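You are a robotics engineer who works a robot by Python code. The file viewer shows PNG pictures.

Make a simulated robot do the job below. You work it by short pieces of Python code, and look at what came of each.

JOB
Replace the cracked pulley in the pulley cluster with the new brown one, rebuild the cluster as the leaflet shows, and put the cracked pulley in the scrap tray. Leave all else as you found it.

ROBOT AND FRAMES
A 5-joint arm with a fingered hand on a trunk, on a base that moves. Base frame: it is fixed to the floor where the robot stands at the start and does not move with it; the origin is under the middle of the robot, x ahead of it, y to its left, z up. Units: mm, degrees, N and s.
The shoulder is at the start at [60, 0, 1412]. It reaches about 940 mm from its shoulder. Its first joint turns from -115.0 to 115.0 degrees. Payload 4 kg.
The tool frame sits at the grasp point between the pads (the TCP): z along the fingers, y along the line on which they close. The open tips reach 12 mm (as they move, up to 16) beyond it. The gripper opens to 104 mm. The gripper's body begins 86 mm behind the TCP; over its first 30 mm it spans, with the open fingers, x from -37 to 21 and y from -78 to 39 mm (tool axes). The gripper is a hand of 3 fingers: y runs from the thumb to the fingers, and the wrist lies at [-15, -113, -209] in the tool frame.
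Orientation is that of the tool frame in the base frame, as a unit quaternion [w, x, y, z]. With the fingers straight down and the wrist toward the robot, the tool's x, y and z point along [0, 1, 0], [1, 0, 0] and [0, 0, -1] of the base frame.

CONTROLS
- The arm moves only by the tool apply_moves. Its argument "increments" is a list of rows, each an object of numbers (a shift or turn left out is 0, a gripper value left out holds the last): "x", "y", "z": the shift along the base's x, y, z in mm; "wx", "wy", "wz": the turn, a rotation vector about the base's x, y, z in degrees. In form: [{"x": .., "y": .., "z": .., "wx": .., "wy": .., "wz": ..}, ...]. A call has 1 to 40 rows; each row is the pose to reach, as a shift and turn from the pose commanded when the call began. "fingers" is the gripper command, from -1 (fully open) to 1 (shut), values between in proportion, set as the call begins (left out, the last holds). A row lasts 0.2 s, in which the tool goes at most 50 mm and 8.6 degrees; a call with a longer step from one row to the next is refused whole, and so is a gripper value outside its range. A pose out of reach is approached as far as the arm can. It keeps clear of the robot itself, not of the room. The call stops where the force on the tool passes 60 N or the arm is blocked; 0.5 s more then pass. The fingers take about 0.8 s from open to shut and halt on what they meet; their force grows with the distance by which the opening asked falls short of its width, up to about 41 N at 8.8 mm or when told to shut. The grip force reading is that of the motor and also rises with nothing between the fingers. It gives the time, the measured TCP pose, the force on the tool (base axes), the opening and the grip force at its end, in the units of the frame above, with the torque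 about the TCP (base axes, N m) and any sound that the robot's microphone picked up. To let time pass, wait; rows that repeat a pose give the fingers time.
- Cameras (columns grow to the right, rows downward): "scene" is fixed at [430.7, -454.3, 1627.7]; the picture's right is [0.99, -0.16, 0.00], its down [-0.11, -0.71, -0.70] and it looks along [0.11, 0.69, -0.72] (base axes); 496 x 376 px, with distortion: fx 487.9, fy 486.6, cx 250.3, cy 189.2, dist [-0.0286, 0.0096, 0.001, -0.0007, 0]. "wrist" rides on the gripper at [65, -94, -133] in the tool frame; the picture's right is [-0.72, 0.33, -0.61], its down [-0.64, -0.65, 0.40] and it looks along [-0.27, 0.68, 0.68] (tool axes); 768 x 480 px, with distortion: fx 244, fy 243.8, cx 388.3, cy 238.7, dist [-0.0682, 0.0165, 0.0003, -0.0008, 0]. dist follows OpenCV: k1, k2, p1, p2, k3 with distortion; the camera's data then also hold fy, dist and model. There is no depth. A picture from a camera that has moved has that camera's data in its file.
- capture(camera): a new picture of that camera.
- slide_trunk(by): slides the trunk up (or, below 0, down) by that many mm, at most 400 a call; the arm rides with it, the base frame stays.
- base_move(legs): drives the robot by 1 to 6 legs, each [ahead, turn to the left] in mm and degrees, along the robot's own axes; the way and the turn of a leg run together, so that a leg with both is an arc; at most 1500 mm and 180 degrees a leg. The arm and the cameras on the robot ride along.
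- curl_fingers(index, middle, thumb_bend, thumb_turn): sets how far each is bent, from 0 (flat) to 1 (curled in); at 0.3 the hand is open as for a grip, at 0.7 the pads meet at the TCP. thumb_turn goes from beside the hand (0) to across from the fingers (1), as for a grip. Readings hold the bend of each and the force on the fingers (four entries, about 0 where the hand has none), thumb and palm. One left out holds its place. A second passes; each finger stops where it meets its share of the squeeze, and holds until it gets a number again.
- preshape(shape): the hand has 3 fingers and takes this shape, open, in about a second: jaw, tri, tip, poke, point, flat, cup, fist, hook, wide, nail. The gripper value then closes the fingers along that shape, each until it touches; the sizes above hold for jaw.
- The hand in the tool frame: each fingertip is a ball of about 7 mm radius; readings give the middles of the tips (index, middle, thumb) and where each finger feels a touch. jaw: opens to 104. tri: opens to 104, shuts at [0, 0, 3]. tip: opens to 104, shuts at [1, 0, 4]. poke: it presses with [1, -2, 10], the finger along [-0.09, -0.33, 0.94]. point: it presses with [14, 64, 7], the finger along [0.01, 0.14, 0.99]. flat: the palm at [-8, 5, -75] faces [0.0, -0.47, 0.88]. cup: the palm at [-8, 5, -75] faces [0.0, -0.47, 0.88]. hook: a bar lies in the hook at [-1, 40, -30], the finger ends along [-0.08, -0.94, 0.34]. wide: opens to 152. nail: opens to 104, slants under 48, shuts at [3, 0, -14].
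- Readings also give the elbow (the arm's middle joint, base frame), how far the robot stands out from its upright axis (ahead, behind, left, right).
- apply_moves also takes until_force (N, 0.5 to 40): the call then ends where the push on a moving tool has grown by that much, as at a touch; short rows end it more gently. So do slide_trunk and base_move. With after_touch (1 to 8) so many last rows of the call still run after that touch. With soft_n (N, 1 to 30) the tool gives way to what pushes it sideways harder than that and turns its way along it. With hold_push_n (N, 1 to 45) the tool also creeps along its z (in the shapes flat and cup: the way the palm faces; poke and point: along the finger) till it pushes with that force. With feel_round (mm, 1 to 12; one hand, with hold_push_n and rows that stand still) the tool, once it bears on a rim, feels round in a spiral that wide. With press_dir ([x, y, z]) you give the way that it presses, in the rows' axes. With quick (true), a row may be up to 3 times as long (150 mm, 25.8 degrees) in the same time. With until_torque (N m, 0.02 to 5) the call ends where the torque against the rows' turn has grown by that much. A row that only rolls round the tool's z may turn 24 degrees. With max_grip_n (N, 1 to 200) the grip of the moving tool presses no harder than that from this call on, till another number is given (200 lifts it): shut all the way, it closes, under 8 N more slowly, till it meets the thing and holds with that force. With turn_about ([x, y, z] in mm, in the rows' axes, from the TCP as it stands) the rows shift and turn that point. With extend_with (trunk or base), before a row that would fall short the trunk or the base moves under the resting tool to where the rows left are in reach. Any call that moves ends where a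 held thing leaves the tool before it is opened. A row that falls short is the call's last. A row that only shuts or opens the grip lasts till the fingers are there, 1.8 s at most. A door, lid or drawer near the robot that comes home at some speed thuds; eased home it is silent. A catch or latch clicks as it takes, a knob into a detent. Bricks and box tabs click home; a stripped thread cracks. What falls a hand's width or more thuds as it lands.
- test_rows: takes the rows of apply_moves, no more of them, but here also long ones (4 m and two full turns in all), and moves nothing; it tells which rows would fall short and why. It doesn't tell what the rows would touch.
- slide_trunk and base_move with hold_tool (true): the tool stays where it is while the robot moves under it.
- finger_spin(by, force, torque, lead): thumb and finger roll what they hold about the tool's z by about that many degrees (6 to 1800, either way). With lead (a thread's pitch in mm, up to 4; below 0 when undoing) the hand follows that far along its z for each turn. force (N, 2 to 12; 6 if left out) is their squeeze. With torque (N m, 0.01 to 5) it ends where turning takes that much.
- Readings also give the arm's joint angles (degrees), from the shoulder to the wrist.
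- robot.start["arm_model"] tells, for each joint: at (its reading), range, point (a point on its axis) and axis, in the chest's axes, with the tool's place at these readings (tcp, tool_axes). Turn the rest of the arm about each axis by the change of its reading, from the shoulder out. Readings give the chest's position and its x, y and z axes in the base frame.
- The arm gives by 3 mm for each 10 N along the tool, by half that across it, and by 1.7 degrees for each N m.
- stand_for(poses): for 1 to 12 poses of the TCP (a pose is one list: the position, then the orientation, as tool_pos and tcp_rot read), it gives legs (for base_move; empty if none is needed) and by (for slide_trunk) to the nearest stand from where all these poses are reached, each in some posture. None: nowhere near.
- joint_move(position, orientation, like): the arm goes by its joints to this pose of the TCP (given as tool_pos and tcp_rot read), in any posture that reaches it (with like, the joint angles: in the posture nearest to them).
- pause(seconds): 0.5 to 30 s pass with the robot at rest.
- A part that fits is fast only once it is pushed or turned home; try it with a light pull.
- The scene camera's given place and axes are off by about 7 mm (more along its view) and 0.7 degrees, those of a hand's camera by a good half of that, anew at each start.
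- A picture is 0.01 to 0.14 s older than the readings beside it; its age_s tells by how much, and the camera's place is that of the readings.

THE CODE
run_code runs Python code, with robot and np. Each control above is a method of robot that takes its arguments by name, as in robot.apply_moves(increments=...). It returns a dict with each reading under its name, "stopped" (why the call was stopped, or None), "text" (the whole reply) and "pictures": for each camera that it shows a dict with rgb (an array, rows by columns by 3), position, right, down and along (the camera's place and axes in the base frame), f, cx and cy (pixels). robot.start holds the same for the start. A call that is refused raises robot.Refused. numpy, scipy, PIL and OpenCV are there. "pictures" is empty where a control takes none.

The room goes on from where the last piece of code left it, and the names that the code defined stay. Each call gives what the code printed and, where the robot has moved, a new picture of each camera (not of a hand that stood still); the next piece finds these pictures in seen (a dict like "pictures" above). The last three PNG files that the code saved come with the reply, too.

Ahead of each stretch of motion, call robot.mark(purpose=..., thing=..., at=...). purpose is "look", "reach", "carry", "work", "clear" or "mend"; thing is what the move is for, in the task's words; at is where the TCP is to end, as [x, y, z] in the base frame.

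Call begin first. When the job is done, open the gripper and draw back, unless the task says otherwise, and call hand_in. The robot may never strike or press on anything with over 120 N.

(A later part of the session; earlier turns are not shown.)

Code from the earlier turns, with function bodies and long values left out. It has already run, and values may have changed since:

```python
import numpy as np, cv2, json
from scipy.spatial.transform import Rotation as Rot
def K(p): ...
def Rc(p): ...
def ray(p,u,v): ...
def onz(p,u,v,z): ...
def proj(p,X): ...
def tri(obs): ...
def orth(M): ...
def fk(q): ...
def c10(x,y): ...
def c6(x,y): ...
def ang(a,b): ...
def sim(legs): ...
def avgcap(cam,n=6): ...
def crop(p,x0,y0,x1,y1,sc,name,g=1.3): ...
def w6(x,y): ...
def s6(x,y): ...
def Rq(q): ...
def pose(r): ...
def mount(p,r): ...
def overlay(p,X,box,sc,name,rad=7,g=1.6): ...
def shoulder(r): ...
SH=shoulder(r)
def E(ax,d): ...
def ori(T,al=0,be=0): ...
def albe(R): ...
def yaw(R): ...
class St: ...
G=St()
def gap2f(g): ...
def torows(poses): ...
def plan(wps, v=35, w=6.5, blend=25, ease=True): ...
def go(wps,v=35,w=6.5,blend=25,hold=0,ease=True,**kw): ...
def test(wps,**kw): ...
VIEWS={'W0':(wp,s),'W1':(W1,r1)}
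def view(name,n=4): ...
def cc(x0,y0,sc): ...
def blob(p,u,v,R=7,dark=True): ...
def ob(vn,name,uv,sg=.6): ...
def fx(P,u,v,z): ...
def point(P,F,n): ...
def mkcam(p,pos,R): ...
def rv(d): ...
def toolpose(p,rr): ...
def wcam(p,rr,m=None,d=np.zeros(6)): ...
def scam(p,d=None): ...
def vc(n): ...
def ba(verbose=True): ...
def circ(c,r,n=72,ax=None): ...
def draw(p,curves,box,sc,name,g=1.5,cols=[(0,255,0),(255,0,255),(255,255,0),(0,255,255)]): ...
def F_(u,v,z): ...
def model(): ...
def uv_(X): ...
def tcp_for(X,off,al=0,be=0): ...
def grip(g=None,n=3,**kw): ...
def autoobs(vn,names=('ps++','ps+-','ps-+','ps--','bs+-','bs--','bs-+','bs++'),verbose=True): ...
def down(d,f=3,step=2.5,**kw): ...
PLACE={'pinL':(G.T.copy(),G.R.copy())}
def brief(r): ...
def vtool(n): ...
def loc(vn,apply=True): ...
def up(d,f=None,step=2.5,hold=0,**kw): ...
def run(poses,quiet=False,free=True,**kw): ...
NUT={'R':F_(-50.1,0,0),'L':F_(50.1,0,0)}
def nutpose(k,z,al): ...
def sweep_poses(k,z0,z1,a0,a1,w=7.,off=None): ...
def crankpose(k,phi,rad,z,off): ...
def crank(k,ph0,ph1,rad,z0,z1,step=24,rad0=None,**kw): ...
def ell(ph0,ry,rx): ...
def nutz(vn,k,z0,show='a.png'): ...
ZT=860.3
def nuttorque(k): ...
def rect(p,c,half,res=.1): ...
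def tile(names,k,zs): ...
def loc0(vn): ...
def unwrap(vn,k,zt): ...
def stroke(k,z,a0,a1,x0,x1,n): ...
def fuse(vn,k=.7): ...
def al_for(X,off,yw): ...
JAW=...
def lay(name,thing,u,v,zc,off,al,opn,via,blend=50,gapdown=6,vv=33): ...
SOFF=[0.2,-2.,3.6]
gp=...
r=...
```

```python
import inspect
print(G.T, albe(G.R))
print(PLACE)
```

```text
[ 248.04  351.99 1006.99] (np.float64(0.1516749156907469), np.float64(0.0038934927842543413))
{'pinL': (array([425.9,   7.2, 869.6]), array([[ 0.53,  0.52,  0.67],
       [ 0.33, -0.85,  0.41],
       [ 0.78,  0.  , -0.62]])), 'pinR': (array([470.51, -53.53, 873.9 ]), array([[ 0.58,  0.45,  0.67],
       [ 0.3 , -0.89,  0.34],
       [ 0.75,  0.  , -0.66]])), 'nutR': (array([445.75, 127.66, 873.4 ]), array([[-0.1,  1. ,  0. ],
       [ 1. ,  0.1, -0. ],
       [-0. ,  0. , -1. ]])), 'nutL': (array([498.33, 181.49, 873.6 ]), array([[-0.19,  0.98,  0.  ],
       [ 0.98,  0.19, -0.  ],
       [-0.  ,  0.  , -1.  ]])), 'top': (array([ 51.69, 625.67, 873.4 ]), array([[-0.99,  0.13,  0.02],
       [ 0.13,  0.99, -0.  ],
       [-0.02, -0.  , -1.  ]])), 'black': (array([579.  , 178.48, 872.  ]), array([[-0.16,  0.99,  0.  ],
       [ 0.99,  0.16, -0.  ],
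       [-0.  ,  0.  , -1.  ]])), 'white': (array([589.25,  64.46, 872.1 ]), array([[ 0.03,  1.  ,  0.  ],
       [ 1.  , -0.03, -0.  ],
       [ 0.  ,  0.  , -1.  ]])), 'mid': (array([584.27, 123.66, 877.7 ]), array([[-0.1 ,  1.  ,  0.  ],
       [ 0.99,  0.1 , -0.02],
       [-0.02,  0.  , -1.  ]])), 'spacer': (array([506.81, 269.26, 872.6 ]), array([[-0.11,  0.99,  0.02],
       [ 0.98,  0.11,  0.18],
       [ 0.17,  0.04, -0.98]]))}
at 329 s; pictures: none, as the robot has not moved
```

```python
s=avgcap('scene',4);crop(s,0,0,496,376,2.4,'a.png',1.1)
w=avgcap('wrist',4);crop(w,0,0,768,480,1.5,'b.png',1.2)
print(G.r['text'])
print(F_(52,207,863), uv_(np.array([700.7,-1.6,0])))
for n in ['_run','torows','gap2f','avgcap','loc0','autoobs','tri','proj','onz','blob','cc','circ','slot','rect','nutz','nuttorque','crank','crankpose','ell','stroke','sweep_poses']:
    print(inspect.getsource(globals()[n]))
```

```text
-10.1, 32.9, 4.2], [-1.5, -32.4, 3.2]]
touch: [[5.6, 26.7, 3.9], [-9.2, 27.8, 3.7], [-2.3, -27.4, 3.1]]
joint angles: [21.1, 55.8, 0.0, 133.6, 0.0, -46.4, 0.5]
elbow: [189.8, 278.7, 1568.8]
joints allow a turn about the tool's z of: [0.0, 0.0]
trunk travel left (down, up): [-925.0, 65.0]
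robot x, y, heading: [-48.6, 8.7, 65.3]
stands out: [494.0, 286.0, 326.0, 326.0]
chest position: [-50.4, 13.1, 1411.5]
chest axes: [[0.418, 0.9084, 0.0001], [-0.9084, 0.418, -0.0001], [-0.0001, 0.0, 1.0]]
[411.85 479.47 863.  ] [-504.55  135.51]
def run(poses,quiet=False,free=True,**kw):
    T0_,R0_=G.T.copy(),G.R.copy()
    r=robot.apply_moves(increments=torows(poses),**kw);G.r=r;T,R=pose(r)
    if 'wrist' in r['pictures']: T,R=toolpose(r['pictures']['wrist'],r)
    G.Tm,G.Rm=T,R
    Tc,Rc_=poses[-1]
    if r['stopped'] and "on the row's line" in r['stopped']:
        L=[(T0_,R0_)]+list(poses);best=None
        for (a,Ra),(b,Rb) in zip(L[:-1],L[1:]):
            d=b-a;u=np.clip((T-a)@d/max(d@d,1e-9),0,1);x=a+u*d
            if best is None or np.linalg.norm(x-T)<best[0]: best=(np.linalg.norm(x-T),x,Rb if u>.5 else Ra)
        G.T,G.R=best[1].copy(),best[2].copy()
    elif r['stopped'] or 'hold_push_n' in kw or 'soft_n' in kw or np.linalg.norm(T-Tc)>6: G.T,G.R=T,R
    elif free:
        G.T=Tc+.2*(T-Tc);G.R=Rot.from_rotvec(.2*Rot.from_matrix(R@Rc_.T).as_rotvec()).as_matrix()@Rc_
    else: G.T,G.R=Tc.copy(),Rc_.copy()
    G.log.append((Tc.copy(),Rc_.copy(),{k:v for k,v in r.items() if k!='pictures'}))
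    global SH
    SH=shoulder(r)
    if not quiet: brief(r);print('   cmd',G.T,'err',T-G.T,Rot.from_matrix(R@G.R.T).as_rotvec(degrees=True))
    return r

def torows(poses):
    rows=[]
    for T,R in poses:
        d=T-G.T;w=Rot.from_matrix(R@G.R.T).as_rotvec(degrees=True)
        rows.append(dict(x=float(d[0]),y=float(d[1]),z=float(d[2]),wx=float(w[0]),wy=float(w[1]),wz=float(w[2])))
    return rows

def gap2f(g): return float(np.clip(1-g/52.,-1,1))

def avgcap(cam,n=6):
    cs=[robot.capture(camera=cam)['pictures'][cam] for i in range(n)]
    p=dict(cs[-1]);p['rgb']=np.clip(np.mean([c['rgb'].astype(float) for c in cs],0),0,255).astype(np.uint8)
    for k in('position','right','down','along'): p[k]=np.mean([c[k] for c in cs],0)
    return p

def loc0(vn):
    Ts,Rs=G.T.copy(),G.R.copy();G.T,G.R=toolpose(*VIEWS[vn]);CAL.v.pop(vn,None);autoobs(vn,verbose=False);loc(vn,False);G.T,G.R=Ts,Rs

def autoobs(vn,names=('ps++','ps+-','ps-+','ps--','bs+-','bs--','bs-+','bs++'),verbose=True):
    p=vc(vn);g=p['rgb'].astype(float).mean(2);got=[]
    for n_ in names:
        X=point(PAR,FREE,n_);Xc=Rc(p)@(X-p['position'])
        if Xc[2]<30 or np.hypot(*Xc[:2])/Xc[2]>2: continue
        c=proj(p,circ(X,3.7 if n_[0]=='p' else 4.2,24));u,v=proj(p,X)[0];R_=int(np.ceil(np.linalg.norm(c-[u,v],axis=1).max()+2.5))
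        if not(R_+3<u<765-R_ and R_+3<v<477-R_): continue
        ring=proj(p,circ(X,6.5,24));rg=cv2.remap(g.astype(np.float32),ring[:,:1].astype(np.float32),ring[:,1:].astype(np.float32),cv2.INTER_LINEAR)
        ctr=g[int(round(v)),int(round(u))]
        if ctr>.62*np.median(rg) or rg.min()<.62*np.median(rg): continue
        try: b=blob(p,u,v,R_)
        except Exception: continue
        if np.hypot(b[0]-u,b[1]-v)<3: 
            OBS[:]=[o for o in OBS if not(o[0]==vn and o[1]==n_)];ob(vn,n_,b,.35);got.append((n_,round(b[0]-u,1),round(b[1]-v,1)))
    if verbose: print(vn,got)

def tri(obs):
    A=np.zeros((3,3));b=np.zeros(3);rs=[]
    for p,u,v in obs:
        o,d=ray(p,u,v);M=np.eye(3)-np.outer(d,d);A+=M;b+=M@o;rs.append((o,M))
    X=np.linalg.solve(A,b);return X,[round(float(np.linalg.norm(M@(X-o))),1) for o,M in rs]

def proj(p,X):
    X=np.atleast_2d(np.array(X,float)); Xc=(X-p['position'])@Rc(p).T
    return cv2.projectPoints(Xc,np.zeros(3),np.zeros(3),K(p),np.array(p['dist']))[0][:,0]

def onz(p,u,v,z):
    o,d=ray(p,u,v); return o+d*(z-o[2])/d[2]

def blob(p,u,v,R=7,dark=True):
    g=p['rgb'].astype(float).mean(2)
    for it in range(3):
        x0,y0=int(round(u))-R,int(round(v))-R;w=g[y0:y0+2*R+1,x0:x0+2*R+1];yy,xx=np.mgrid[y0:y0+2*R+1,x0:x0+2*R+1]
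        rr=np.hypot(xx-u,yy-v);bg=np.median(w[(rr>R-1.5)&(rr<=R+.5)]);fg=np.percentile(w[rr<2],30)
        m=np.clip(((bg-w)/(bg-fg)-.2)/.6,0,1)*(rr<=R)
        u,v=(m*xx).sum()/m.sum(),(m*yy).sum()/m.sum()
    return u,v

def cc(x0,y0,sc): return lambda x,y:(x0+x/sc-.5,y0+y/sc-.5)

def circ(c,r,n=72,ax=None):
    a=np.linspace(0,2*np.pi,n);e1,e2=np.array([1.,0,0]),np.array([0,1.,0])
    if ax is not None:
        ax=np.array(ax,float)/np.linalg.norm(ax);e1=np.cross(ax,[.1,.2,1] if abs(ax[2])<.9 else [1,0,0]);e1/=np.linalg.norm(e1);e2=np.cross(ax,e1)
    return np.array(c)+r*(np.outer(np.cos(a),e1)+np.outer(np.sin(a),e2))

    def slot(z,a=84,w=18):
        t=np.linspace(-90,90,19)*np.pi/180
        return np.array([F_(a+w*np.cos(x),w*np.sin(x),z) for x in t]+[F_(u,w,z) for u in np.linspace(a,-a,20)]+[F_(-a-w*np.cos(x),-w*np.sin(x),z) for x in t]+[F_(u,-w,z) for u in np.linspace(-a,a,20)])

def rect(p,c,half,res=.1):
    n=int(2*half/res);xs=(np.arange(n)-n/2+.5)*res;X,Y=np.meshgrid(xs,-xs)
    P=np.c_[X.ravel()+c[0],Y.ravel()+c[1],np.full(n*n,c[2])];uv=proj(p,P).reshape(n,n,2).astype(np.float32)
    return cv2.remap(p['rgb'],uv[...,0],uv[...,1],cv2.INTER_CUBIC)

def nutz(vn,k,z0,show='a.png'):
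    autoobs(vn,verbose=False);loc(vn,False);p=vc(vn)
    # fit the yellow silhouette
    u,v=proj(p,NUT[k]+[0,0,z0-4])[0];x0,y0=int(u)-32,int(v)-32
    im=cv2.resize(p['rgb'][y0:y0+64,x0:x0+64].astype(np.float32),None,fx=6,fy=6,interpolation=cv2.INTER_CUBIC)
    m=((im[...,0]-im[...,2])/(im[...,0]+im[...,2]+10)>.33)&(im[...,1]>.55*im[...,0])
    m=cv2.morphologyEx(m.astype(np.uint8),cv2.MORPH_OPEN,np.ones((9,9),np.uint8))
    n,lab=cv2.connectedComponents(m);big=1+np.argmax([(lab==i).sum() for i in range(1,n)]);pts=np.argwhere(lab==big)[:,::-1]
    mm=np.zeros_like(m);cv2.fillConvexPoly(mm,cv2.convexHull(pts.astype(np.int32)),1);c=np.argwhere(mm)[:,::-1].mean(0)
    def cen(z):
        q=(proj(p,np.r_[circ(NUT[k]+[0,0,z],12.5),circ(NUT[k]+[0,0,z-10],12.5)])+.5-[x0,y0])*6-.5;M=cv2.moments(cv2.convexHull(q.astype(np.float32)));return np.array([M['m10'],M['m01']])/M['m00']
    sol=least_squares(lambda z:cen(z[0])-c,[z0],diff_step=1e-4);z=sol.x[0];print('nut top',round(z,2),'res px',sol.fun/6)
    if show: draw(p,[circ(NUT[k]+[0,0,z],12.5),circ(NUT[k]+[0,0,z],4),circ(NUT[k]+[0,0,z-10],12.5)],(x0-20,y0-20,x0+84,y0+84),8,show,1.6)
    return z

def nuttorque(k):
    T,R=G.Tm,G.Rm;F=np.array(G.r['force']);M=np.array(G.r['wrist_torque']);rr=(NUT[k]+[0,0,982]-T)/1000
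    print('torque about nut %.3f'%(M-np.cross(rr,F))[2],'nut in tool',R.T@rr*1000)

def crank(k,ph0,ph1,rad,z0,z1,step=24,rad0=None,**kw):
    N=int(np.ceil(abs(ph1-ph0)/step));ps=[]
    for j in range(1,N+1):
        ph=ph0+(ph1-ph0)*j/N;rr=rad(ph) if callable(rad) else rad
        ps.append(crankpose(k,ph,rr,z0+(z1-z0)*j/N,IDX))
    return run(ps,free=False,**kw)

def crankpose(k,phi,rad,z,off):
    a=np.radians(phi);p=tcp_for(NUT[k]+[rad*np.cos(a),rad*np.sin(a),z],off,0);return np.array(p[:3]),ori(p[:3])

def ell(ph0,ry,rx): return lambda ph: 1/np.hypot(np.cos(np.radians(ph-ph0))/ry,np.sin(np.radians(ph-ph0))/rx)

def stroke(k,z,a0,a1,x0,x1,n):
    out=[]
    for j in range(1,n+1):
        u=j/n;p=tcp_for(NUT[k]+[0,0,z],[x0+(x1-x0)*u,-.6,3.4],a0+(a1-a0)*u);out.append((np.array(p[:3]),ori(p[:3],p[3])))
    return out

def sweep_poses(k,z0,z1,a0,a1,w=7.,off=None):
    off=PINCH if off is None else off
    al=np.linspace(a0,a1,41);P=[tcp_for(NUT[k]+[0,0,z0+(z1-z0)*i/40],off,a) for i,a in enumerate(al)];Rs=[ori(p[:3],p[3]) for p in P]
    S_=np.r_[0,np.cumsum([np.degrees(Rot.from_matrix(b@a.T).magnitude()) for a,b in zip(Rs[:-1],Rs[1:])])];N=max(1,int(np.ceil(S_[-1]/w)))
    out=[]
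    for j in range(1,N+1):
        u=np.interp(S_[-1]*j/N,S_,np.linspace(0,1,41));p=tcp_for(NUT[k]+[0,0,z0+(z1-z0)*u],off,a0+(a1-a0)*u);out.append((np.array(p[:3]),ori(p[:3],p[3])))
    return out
at 329 s; pictures: a.png, b.png
```

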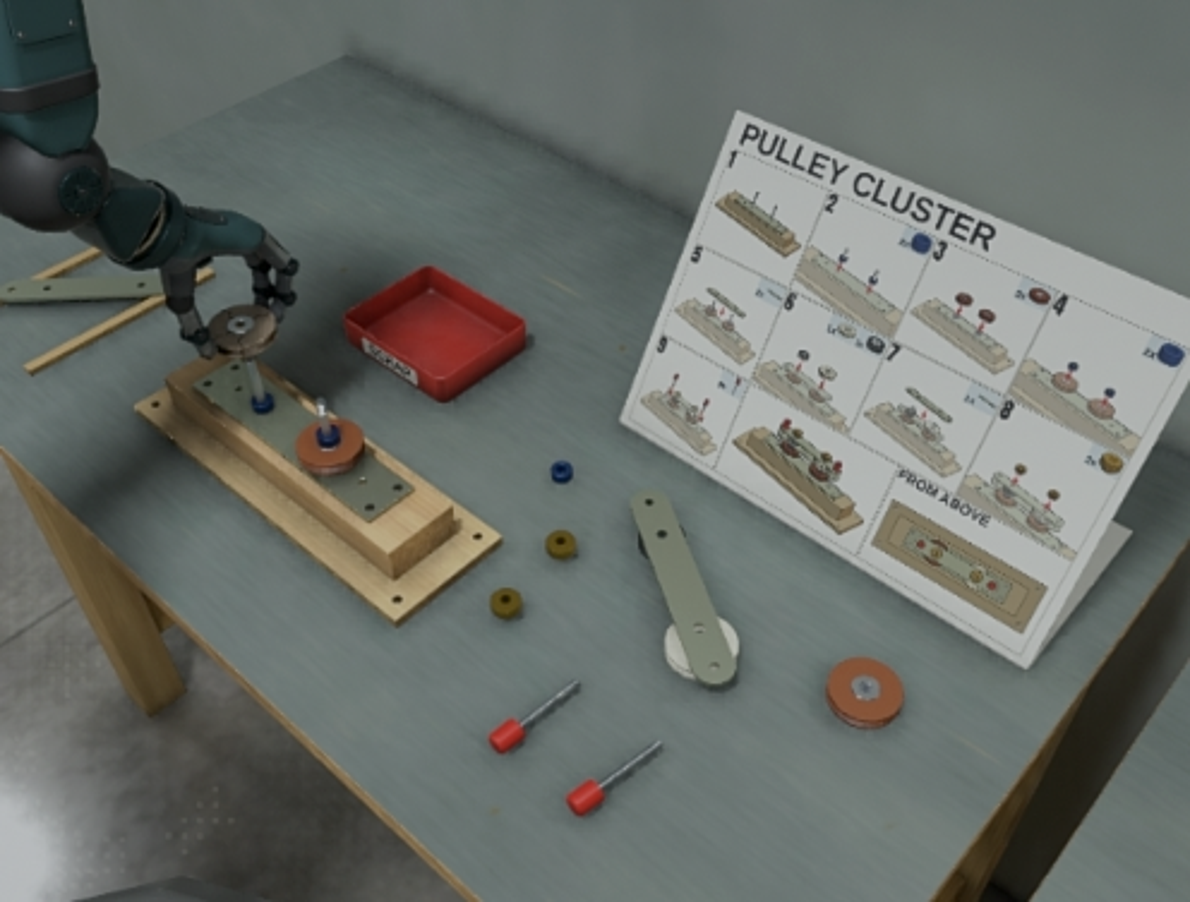

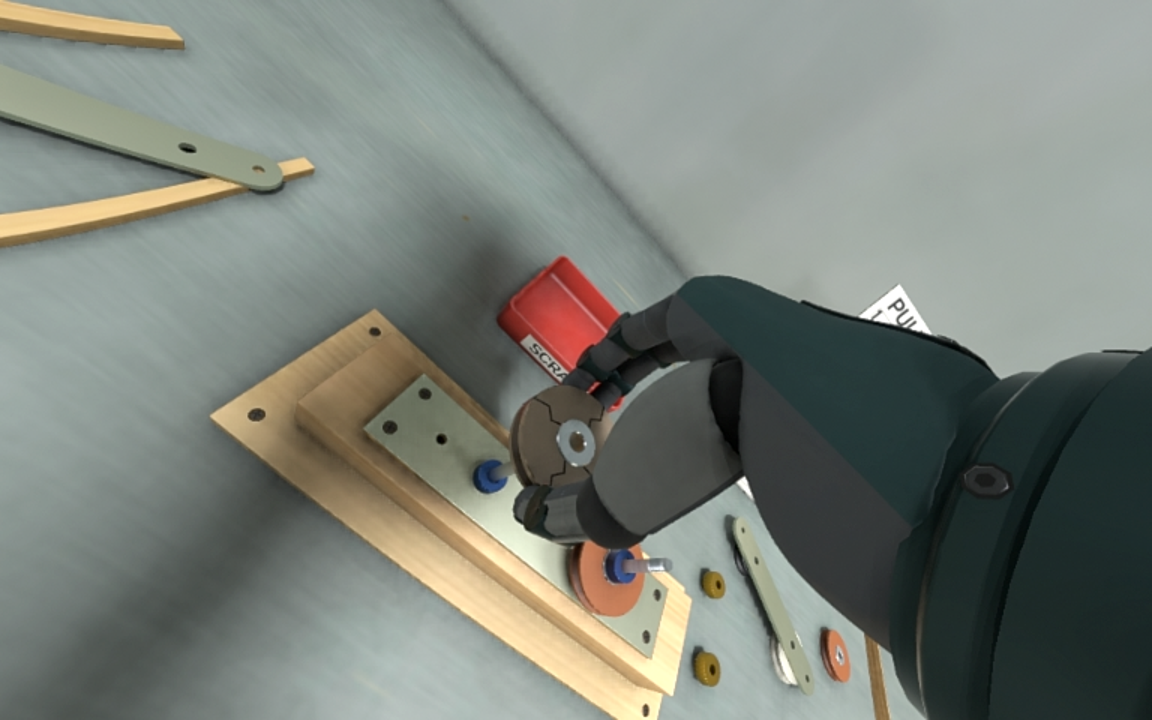

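```python
tg=np.array(tcp_for(F_(52,205,863+8.5),[-2.5,-.5,3],0));print(tg)
wps=[np.r_[G.T+[4,4,8],0,0],np.r_[tg[:2]*.8+G.T[:2]*.2,995,0,0],tg+[0,0,60,0,0],tg+[0,0,9,0,0]]
print(test(wps,blend=50))
robot.mark(purpose='carry',thing='cracked pulley',at=tg[:3].tolist())
r=go(wps,blend=50,v=33)
view('W86')
r=down(16,2.5,2)
view('W87')
crop(VIEWS['W87'][0],200,130,560,420,3,'b.png');s=avgcap('scene',4);crop(s,100,50,280,200,5,'a.png',1.2)
```

```text
[408.97 480.42 874.5    0.     0.  ]
every row is in reach
fingertips at the last pose, as now bent (base frame): [[428.0, 506.0, 879.0], [441.0, 496.0, 879.0], [386.0, 458.0, 880.0]]
t 331.7  pos [408.7 480.2 884.2] al,be,yaw -0.16 -0.20 42.35 F [-0.8, -0.3, -0.6] M [-0.01, -0.01, -0.04] gap 48.2 grip 15.3 tips [[6.2, 30.2, 3.7], [-10.1, 32.9, 4.2], [-0.5, -32.3, 3.6]] ff [9.8, 5.6, 0.0, 0.1, 14.3, 0.1] trunk 1411.6
   > touch: [[5.0, 27.4, 4.2], [-9.0, 28.5, 4.1], [-1.4, -27.8, 3.2]]
   cmd [408.92 480.37 883.64] err [-0.22 -0.17  0.56] [ 0.01 -0.2   0.16]
t 333.5 STOP pos [409.2 480.9 876.8] al,be,yaw -0.12 -0.30 42.35 F [0.9, 0.4, -0.4] M [-0.02, -0.05, 0.02] gap 48.2 grip 14.9 tips [[6.2, 30.2, 3.7], [-10.1, 32.9, 4.2], [-0.6, -32.9, 2.4]] ff [9.7, 6.4, 0.0, 0.0, 14.1, 0.0] trunk 1411.5
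   > touch: [[4.9, 27.1, 4.1], [-8.6, 27.9, 5.1], [-1.7, -28.4, 3.1]]
   > stopped in row 6: the force on the tool changed by as much as was asked; the commanded pose now lies on the row's line, as far along as the tool got
   cmd [408.92 480.37 876.8 ] err [0.28 0.53 0.  ] [ 0.11 -0.25  0.15]
at 333 s; pictures: scene, wrist, b.png, a.png
```

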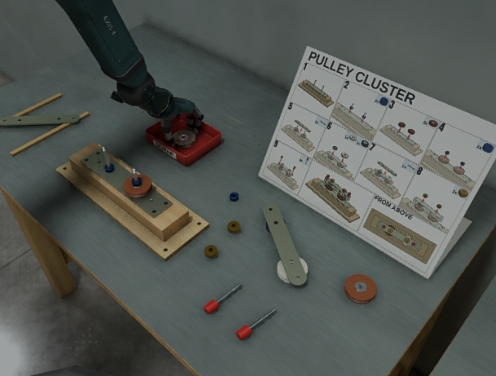

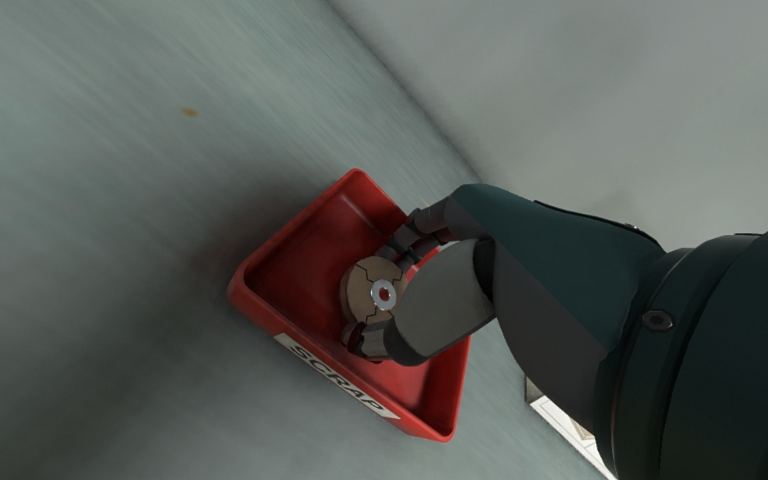

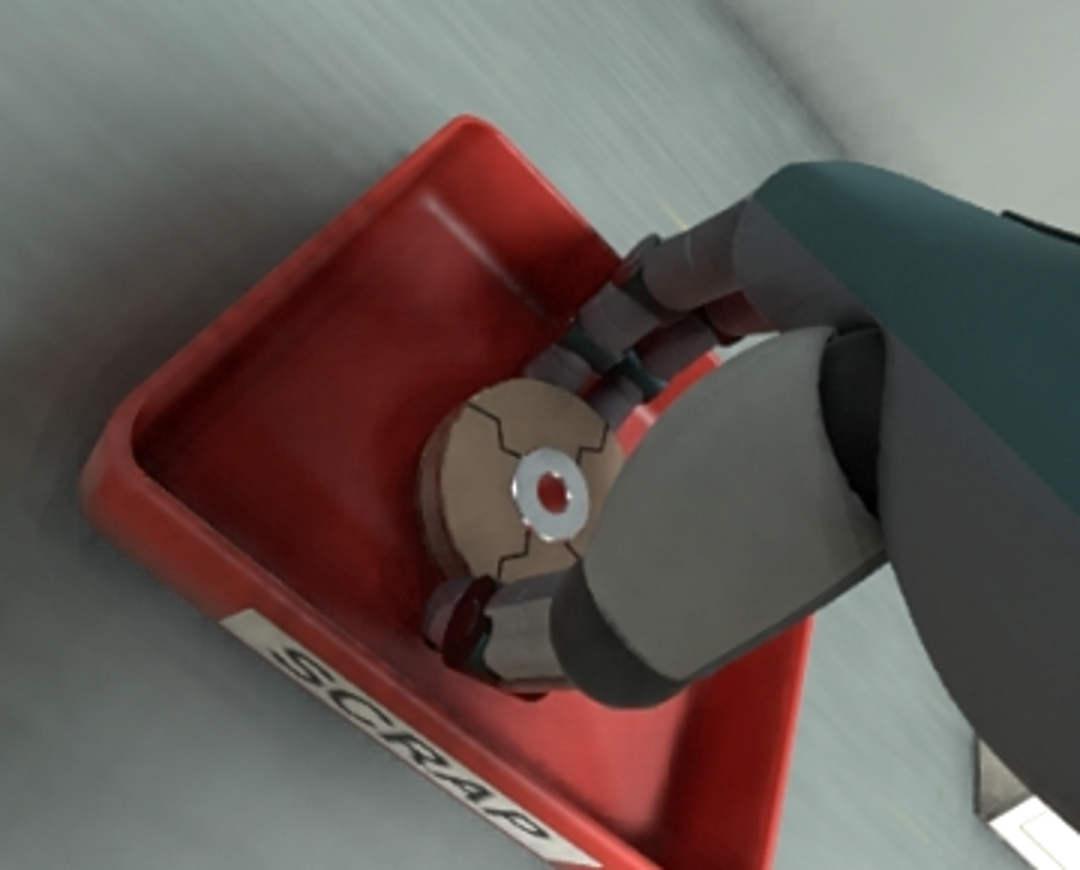

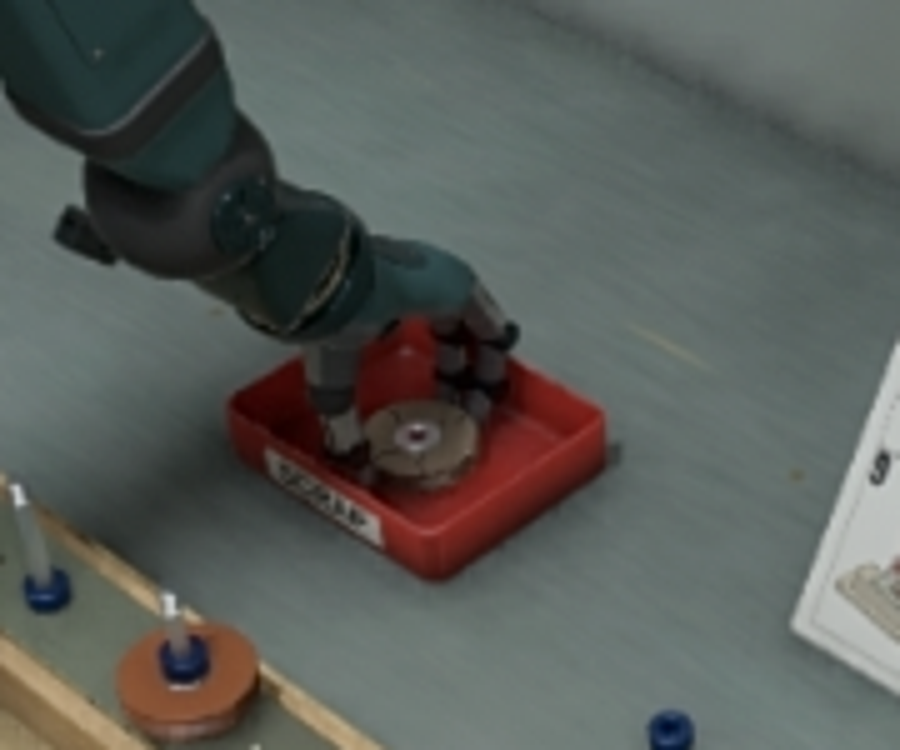

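```python
S=vc('S');S['rgb']=avgcap('scene',8)['rgb']
Pn=np.array([700.7,-1.6,0])
u,v=proj(S,Pn+[0,0,873])[0]
draw(S,[circ(Pn+[0,0,872.8],28),circ(Pn+[0,0,874],11),circ(Pn+[0,0,861.5],28),circ(Pn+[0,0,874],4.4)],(u-30,v-30,u+30,v+30),14,'a.png',1.5)
p=vc('mid_laid');u,v=proj(p,Pn+[0,0,873])[0];print(u,v)
p2=vc('white_laid');print(proj(p2,Pn+[0,0,873])[0])
for nm in VIEWS:
    q=vc(nm);d=np.linalg.norm(q['position']-(Pn+[0,0,873]))
    if d<400: print(nm,round(d),proj(q,Pn+[0,0,873])[0])
tg=np.array(tcp_for(Pn+[0,0,869.3],JAW,0));print(tg,np.linalg.norm(tg[:2]-SH))
print(test([np.r_[G.T+[0,0,70],0,0],tg+[0,0,70,0,0],tg],blend=50))
print(robot.stand_for(poses=[list(tg[:3])+list(np.roll(Rot.from_matrix(ori(tg[:3])).as_quat(),1))]))
```

```text
489.6564735092393 291.2078961731057
[458.24 241.3 ]
W12 357 [226.33 224.  ]
W13 351 [219.7  215.38]
black_held 343 [524.49 325.54]
black_laid 343 [524.59 325.42]
white_held 272 [457.79 241.64]
white_laid 273 [458.24 241.3 ]
mid_held 311 [489.31 291.29]
mid_laid 310 [489.66 291.21]
[701.92   0.28 872.5    0.     0.  ] 729.9045255923012
every row is in reach
fingertips at the last pose, as now bent (base frame): [[734.0, 3.0, 867.0], [734.0, -13.0, 867.0], [670.0, 4.0, 868.0]]
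{'stopped': None, 'text': 'legs: [[0.0, -71.6], [237.2, 0.0], [0.0, 71.6]]\nby: 0.0', 'legs': [[0.0, -71.6], [237.2, 0.0], [0.0, 71.6]], 'by': 0.0, 'pictures': {}}
at 333 s; pictures: scene, wrist, a.png
```

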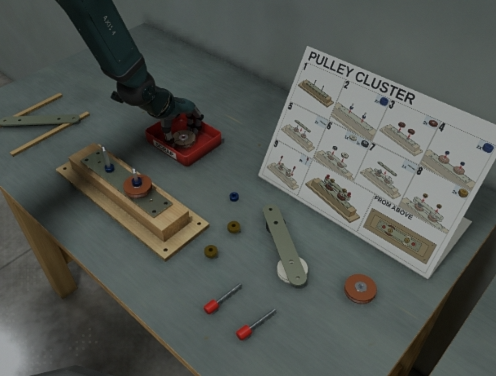

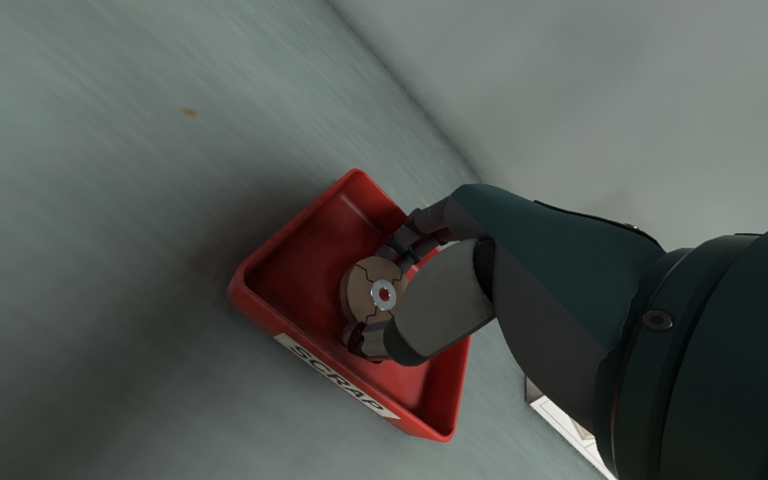

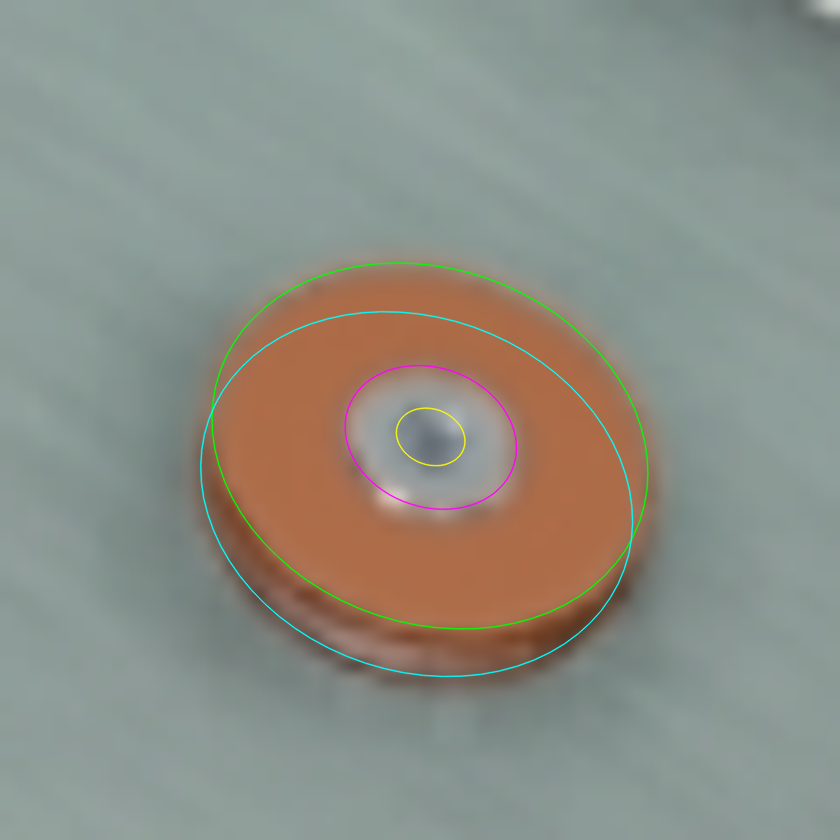

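```python
robot.mark(purpose='clear',thing='cracked pulley',at=(G.T+[0,0,60]).tolist())
r=grip(61,n=1)
r=go([np.r_[G.T+[0,0,45],0,0]],v=25)
robot.mark(purpose='reach',thing='new brown pulley',at=tg[:3].tolist())
r=go([np.r_[G.T+[10,-30,40],0,0],[545,200,965,0,0],tg+[-8,5,80,0,0],tg+[0,0,32,0,0]],blend=60,v=40,fingers=gap2f(76))
view('W88');p=vc('W88');u,v=proj(p,Pn+[0,0,873])[0]
draw(p,[circ(Pn+[0,0,872.8],28),circ(Pn+[0,0,874],11),circ(Pn+[0,0,861.5],28),circ(Pn+[0,0,874],4.4)],(u-80,v-80,u+80,v+80),6,'a.png',1.3)
```

```text
t 334.5  pos [409.  480.7 876.8] al,be,yaw -0.16 -0.20 42.35 F [0.1, -0.9, 0.2] M [-0.03, 0.01, 0.01] gap 60.3 grip 0.1 tips [[5.6, 37.9, 4.1], [-11.2, 38.1, 3.7], [-0.8, -37.6, 2.6]] ff [0.0, 2.4, 0.1, 0.0, 2.1, 0.1] trunk 1411.5
   > mean force: [-0.68, -0.07, 0.78]
   > touch: [-, [-11.1, 61.3, -19.6], [0.4, -53.1, -19.0]]
   cmd [408.92 480.37 876.8 ] err [0.08 0.33 0.  ] [ 0.01 -0.2   0.15]
t 335.8  pos [408.3 481.5 920.4] al,be,yaw -0.16 -0.20 42.46 F [0.4, 0.5, -0.8] M [-0.03, 0.01, 0.0] gap 62.0 grip 0.1 tips [[5.6, 37.9, 4.1], [-11.2, 38.1, 3.7], [-0.8, -37.6, 2.6]] ff [0.0, 0.0, 0.0, 0.0, 0.1, 0.0] trunk 1411.5
   cmd [408.79 480.6  921.52] err [-0.49  0.9  -1.12] [ 0.01 -0.2   0.24]
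t 339.8  pos [701.1   0.4 902.4] al,be,yaw -0.00 0.00 -6.49 F [0.0, 0.2, 0.2] M [0.02, 0.02, 0.0] gap 76.7 grip 0.1 tips [[6.2, 44.1, 3.7], [-11.2, 45.3, 4.7], [-0.4, -46.1, 2.8]] ff [0.0, 0.0, 0.0, 0.0, 0.0, 0.1] trunk 1411.6
   cmd [701.75   0.3  904.08] err [-0.65  0.1  -1.68] [ 0.    0.   -0.03]
at 340 s; pictures: scene, wrist, a.png
```

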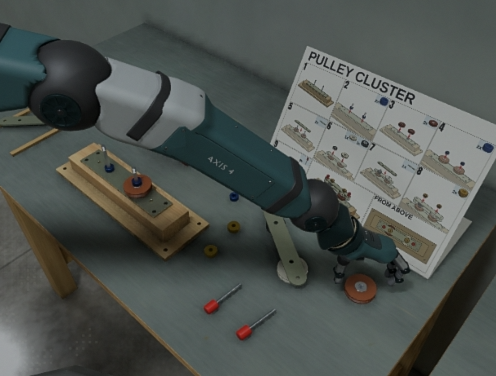

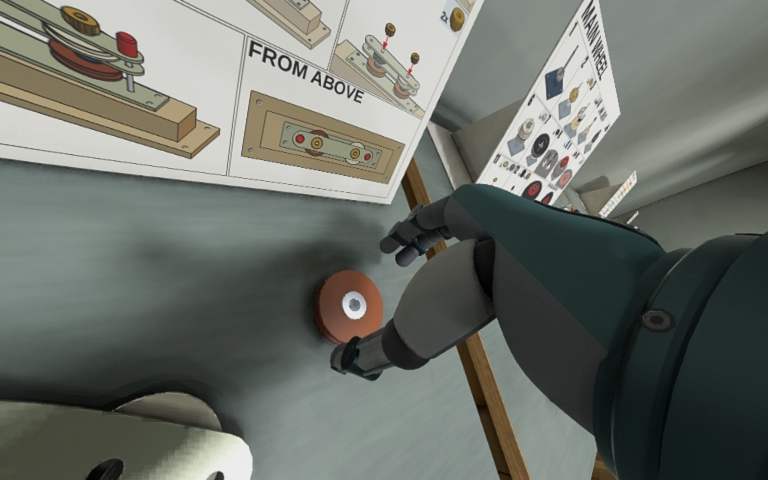

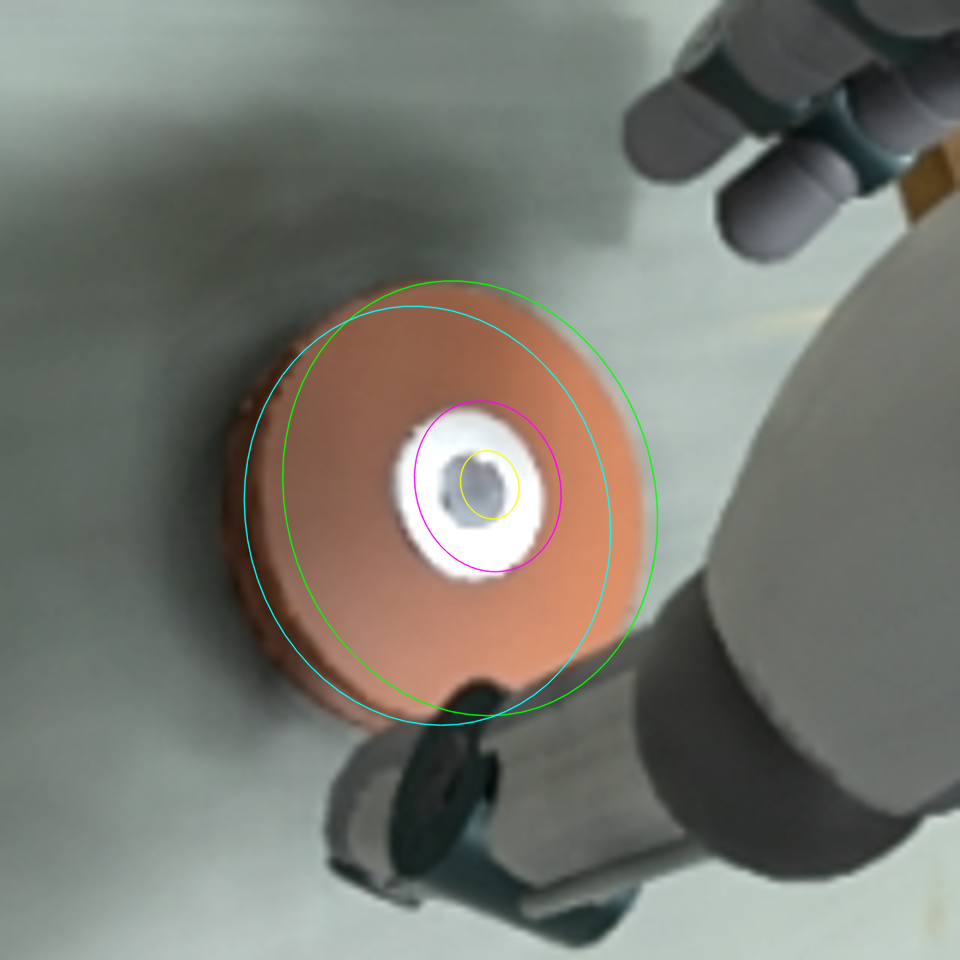

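```python
c=cc(int(u-80),int(v-80),6);h=c(472,490)
print(onz(p,*h,874),onz(p,*h,872),onz(p,*h,870))
us,vs=proj(S,Pn+[0,0,874])[0];print(tri([(p,*h),(S,us+.1,vs+.2)]))
T,R=vtool('W88');print(T,G.T)
for z in (874,872,870): print(R.T@(onz(p,*h,z)-T))
s=avgcap('scene',4);crop(s,130,100,240,190,8,'b.png',1.5)
crop(VIEWS['W88'][0],0,0,490,220,2.6,'a.png',1.0)
```

```text
[698.75   0.45 874.  ] [699.71  -0.44 872.  ] [700.68  -1.32 870.  ]
(array([700.85,  -0.75, 871.42]), [0.8, 0.8])
[701.18   0.53 902.9 ] [701.75   0.3  904.08]
[-0.35 -2.35 28.9 ]
[-1.12 -1.29 30.9 ]
[-1.9  -0.23 32.9 ]
at 340 s; pictures: b.png, a.png
```

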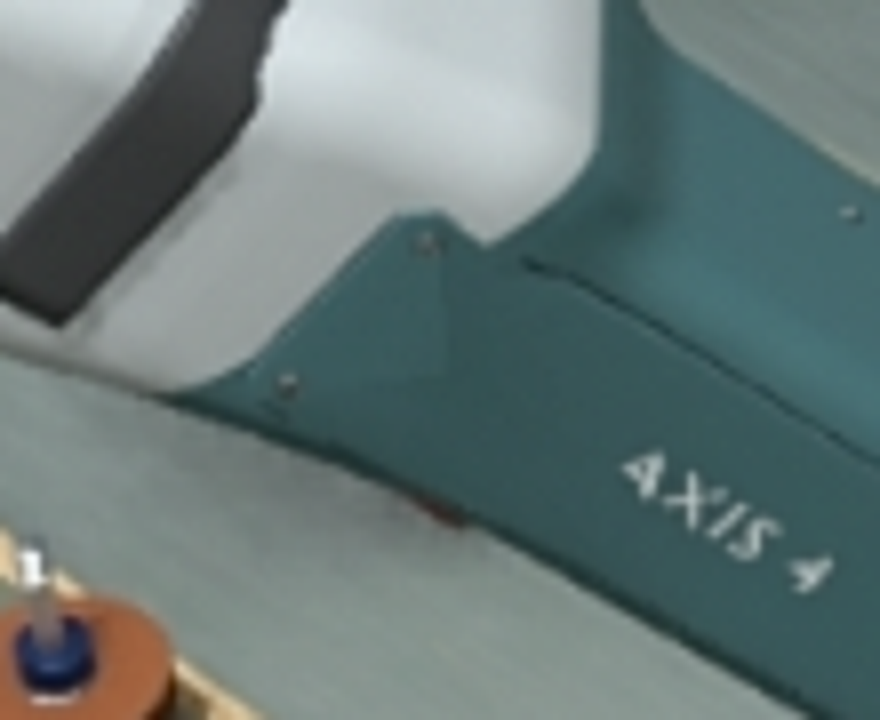

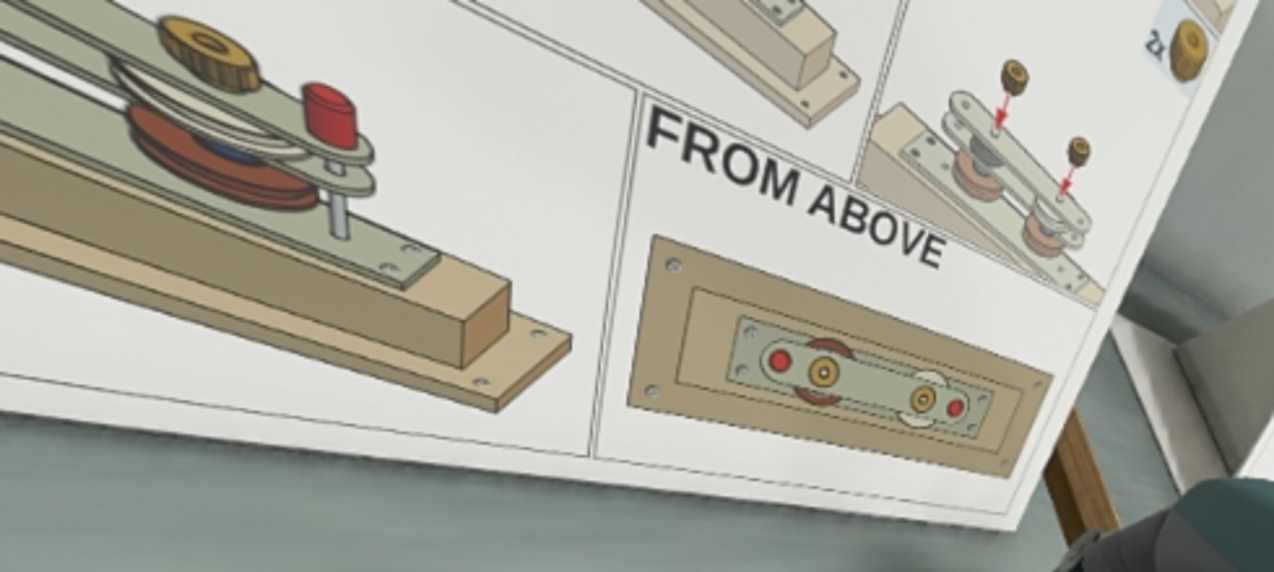

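```python
Pn=np.array([700.2,-.5,0]);tg=np.array(tcp_for(Pn+[0,0,869.3],[-2.3,-1,3.2],0));print(tg)
G.T=(G.T+vtool('W88')[0])/2
robot.mark(purpose='reach',thing='new brown pulley',at=tg[:3].tolist())
r=go([tg+[0,0,6,0,0]],v=15)
r=down(9,2.5,2)
view('W89')
```

```text
[701.45   1.68 872.5    0.     0.  ]
t 341.0  pos [703.7   1.3 877.9] al,be,yaw -0.00 0.00 -6.32 F [0.3, 0.6, 0.8] M [-0.01, 0.02, 0.01] gap 76.7 grip 0.0 tips [[6.2, 44.1, 3.7], [-11.2, 45.3, 4.7], [-0.4, -46.1, 2.8]] ff [0.0, 0.0, 0.0, 0.0, 0.0, 0.0] trunk 1411.5
   cmd [701.9    1.6  878.38] err [ 1.8  -0.3  -0.48] [0.   0.   0.01]
t 342.6 STOP pos [701.9   1.4 872. ] al,be,yaw 0.09 -0.08 -6.49 F [-0.3, 0.6, 0.7] M [-0.02, -0.06, 0.05] gap 76.7 grip 0.0 tips [[6.2, 44.1, 3.7], [-11.2, 45.3, 4.7], [-0.4, -46.1, 2.8]] ff [0.0, 0.8, 0.0, 0.0, 0.1, 0.0] trunk 1411.2
   > touch: [-, [-6.2, 45.1, 11.4], -]
   > out of reach, approached as far as the arm can: row 5 (row 5: the arm is stretched; short by 4.0 mm and 0.0 degrees)
   > stopped in row 5: the force on the tool changed by as much as was asked; the commanded pose now lies on the row's line, as far along as the tool got
   cmd [701.9   1.6 872. ] err [ 0.  -0.2  0. ] [ 0.08 -0.09 -0.14]
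at 343 s; pictures: scene, wrist
```

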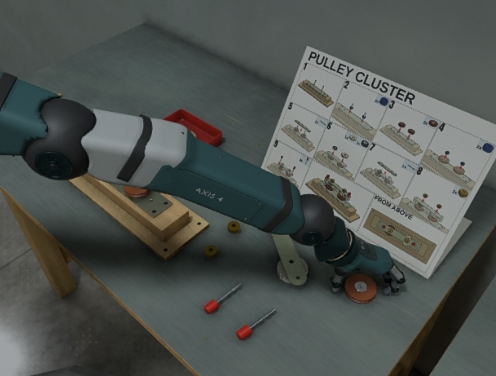

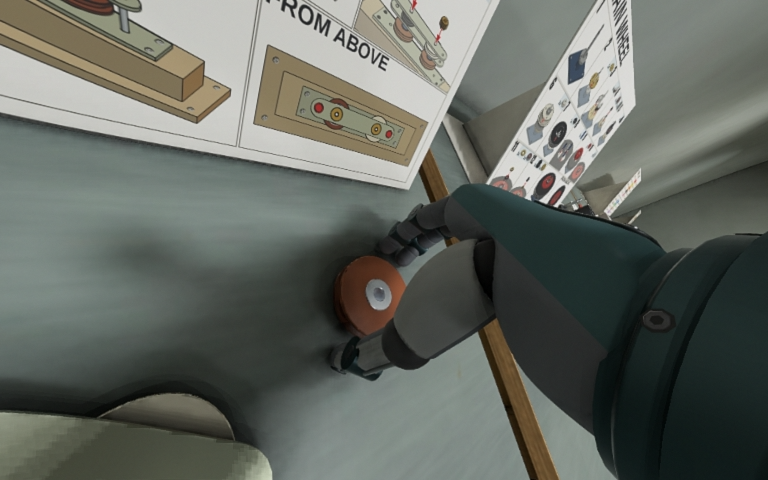

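```python
def hub(vn,zt,guess=None,sc=7,file='a.png',r0=28):
    p=vc(vn);T,R=vtool(vn);X=T+R@np.array(guess if guess is not None else [-2.3,-1,zt])
    u,v=proj(p,X)[0];ax=R[:,2]
    draw(p,[circ(X,r0,ax=ax),circ(X,11,ax=ax),circ(X,4.4,ax=ax),circ(X+ax*13,r0,ax=ax)],(u-65,v-65,u+65,v+65),sc,file,1.3)
    return cc(int(u-65),int(v-65),sc)
r=run([(G.T+[0,0,.4],G.R)]*2,free=False,fingers=1.,max_grip_n=15)
view('W90');c=hub('W90',-1.5)
```

```text
t 344.3  pos [701.4   0.7 872.6] al,be,yaw 0.09 -0.08 -6.49 F [-0.3, 0.5, -0.2] M [0.0, 0.05, -0.01] gap 49.0 grip 15.4 tips [[6.2, 29.8, 3.6], [-10.5, 30.6, 4.2], [-0.2, -35.5, 2.7]] ff [8.8, 4.5, 0.1, 0.0, 12.8, 0.1] trunk 1411.5
   > touch: [[5.1, 26.4, 4.2], [-10.1, 26.1, 3.4], [-1.2, -29.9, 3.6]]
   cmd [701.9   1.6 872.4] err [-0.5 -0.9  0.2] [ 0.08 -0.09 -0.14]
at 344 s; pictures: scene, wrist, a.png
```

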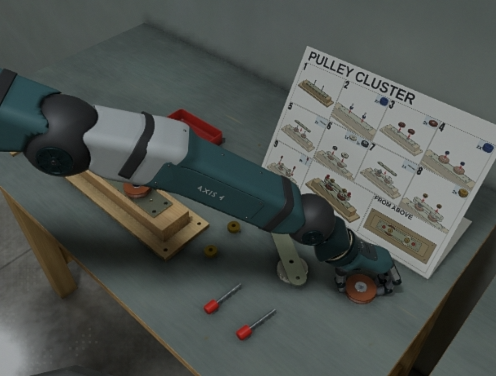

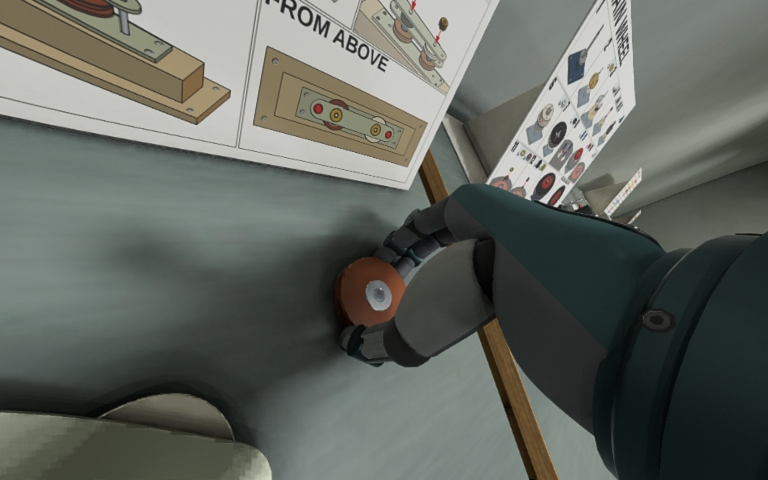

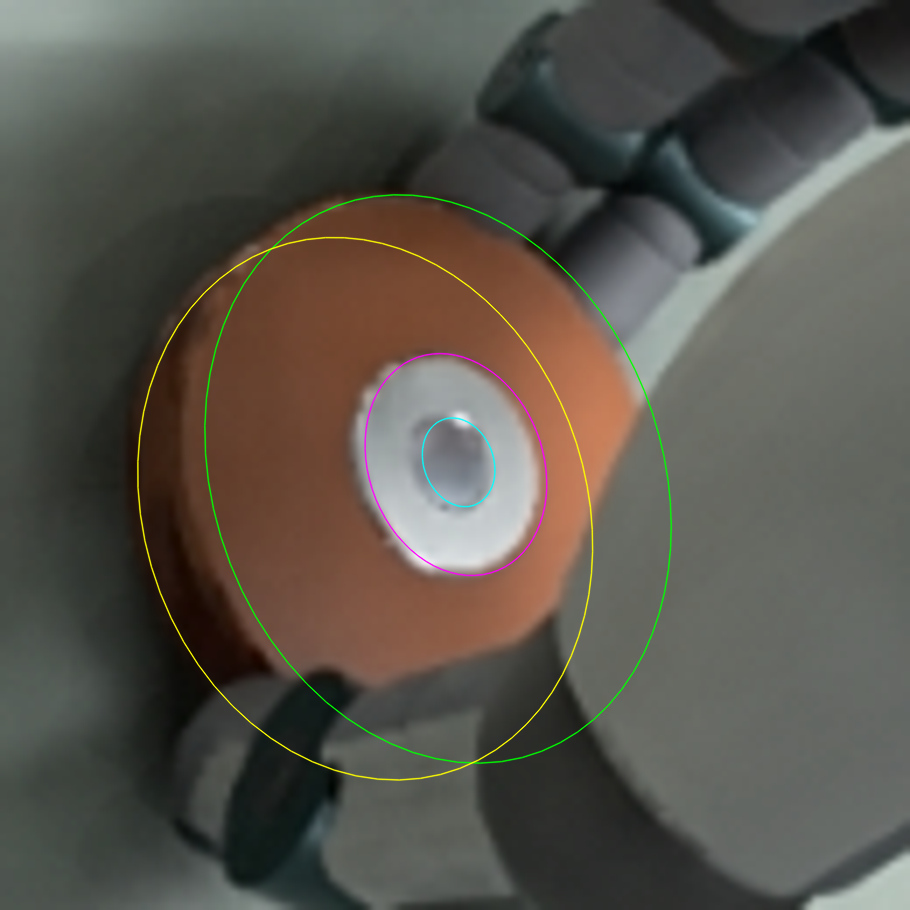

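```python
OFFP=np.array([-1.9,-1.5,12])
tg=np.array(tcp_for(NUT['L']+[0,0,983.3+6],OFFP,0));print(tg)
robot.mark(purpose='carry',thing='new brown pulley',at=[tg[0],tg[1],936])
wps=[np.r_[G.T+[0,0,25],0,0],[660,30,975,0,0],[400,240,1025,0,0],tg+[0,0,22,0,0],tg]
print(test(wps,blend=50))
r=go(wps,blend=50,v=38)
view('W91');fuse('W91');print(G.T,albe(G.R))
c=hub('W91',-1.5);s=avgcap('scene',8);S['rgb']=s['rgb']
T,R=vtool('W91');X=T+R@[-1.9,-1.5,-1.5];u,v=proj(S,X)[0]
draw(S,[circ(X,28),circ(X,11),circ(X,4.4),circ(X-[0,0,13],28)],(u-30,v-25,u+30,v+35),14,'b.png',1.5)
```

```text
[ 250.35  352.09 1001.3     0.      0.  ]
every row is in reach
fingertips at the last pose, as now bent (base frame): [[267.0, 378.0, 998.0], [278.0, 365.0, 998.0], [224.0, 328.0, 999.0]]
t 348.8  pos [ 249.5  351.3 1003.1] al,be,yaw 0.11 0.04 43.84 F [0.0, -0.8, -1.2] M [0.0, -0.02, 0.03] gap 46.7 grip 14.7 tips [[6.8, 29.7, 3.8], [-10.5, 30.6, 4.2], [-0.2, -35.5, 2.7]] ff [9.0, 5.8, 0.0, 0.1, 14.1, 0.1] trunk 1412.2
   > touch: [[6.2, 24.5, 4.3], [-10.3, 25.2, 3.7], [-1.0, -30.5, 3.2]]
   cmd [ 250.18  351.93 1001.66] err [-0.68 -0.63  1.44] [0.04 0.08 0.04]
loc W91 6 [ 249.93  351.31 1002.85] vs cmd [0.68 0.7  0.23] [ 0.05  0.01 -0.06]
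[ 250.    351.49 1002.49] (np.float64(-0.024146490133817502), np.float64(0.051210576361296195))
at 349 s; pictures: scene, wrist, a.png, b.png
```

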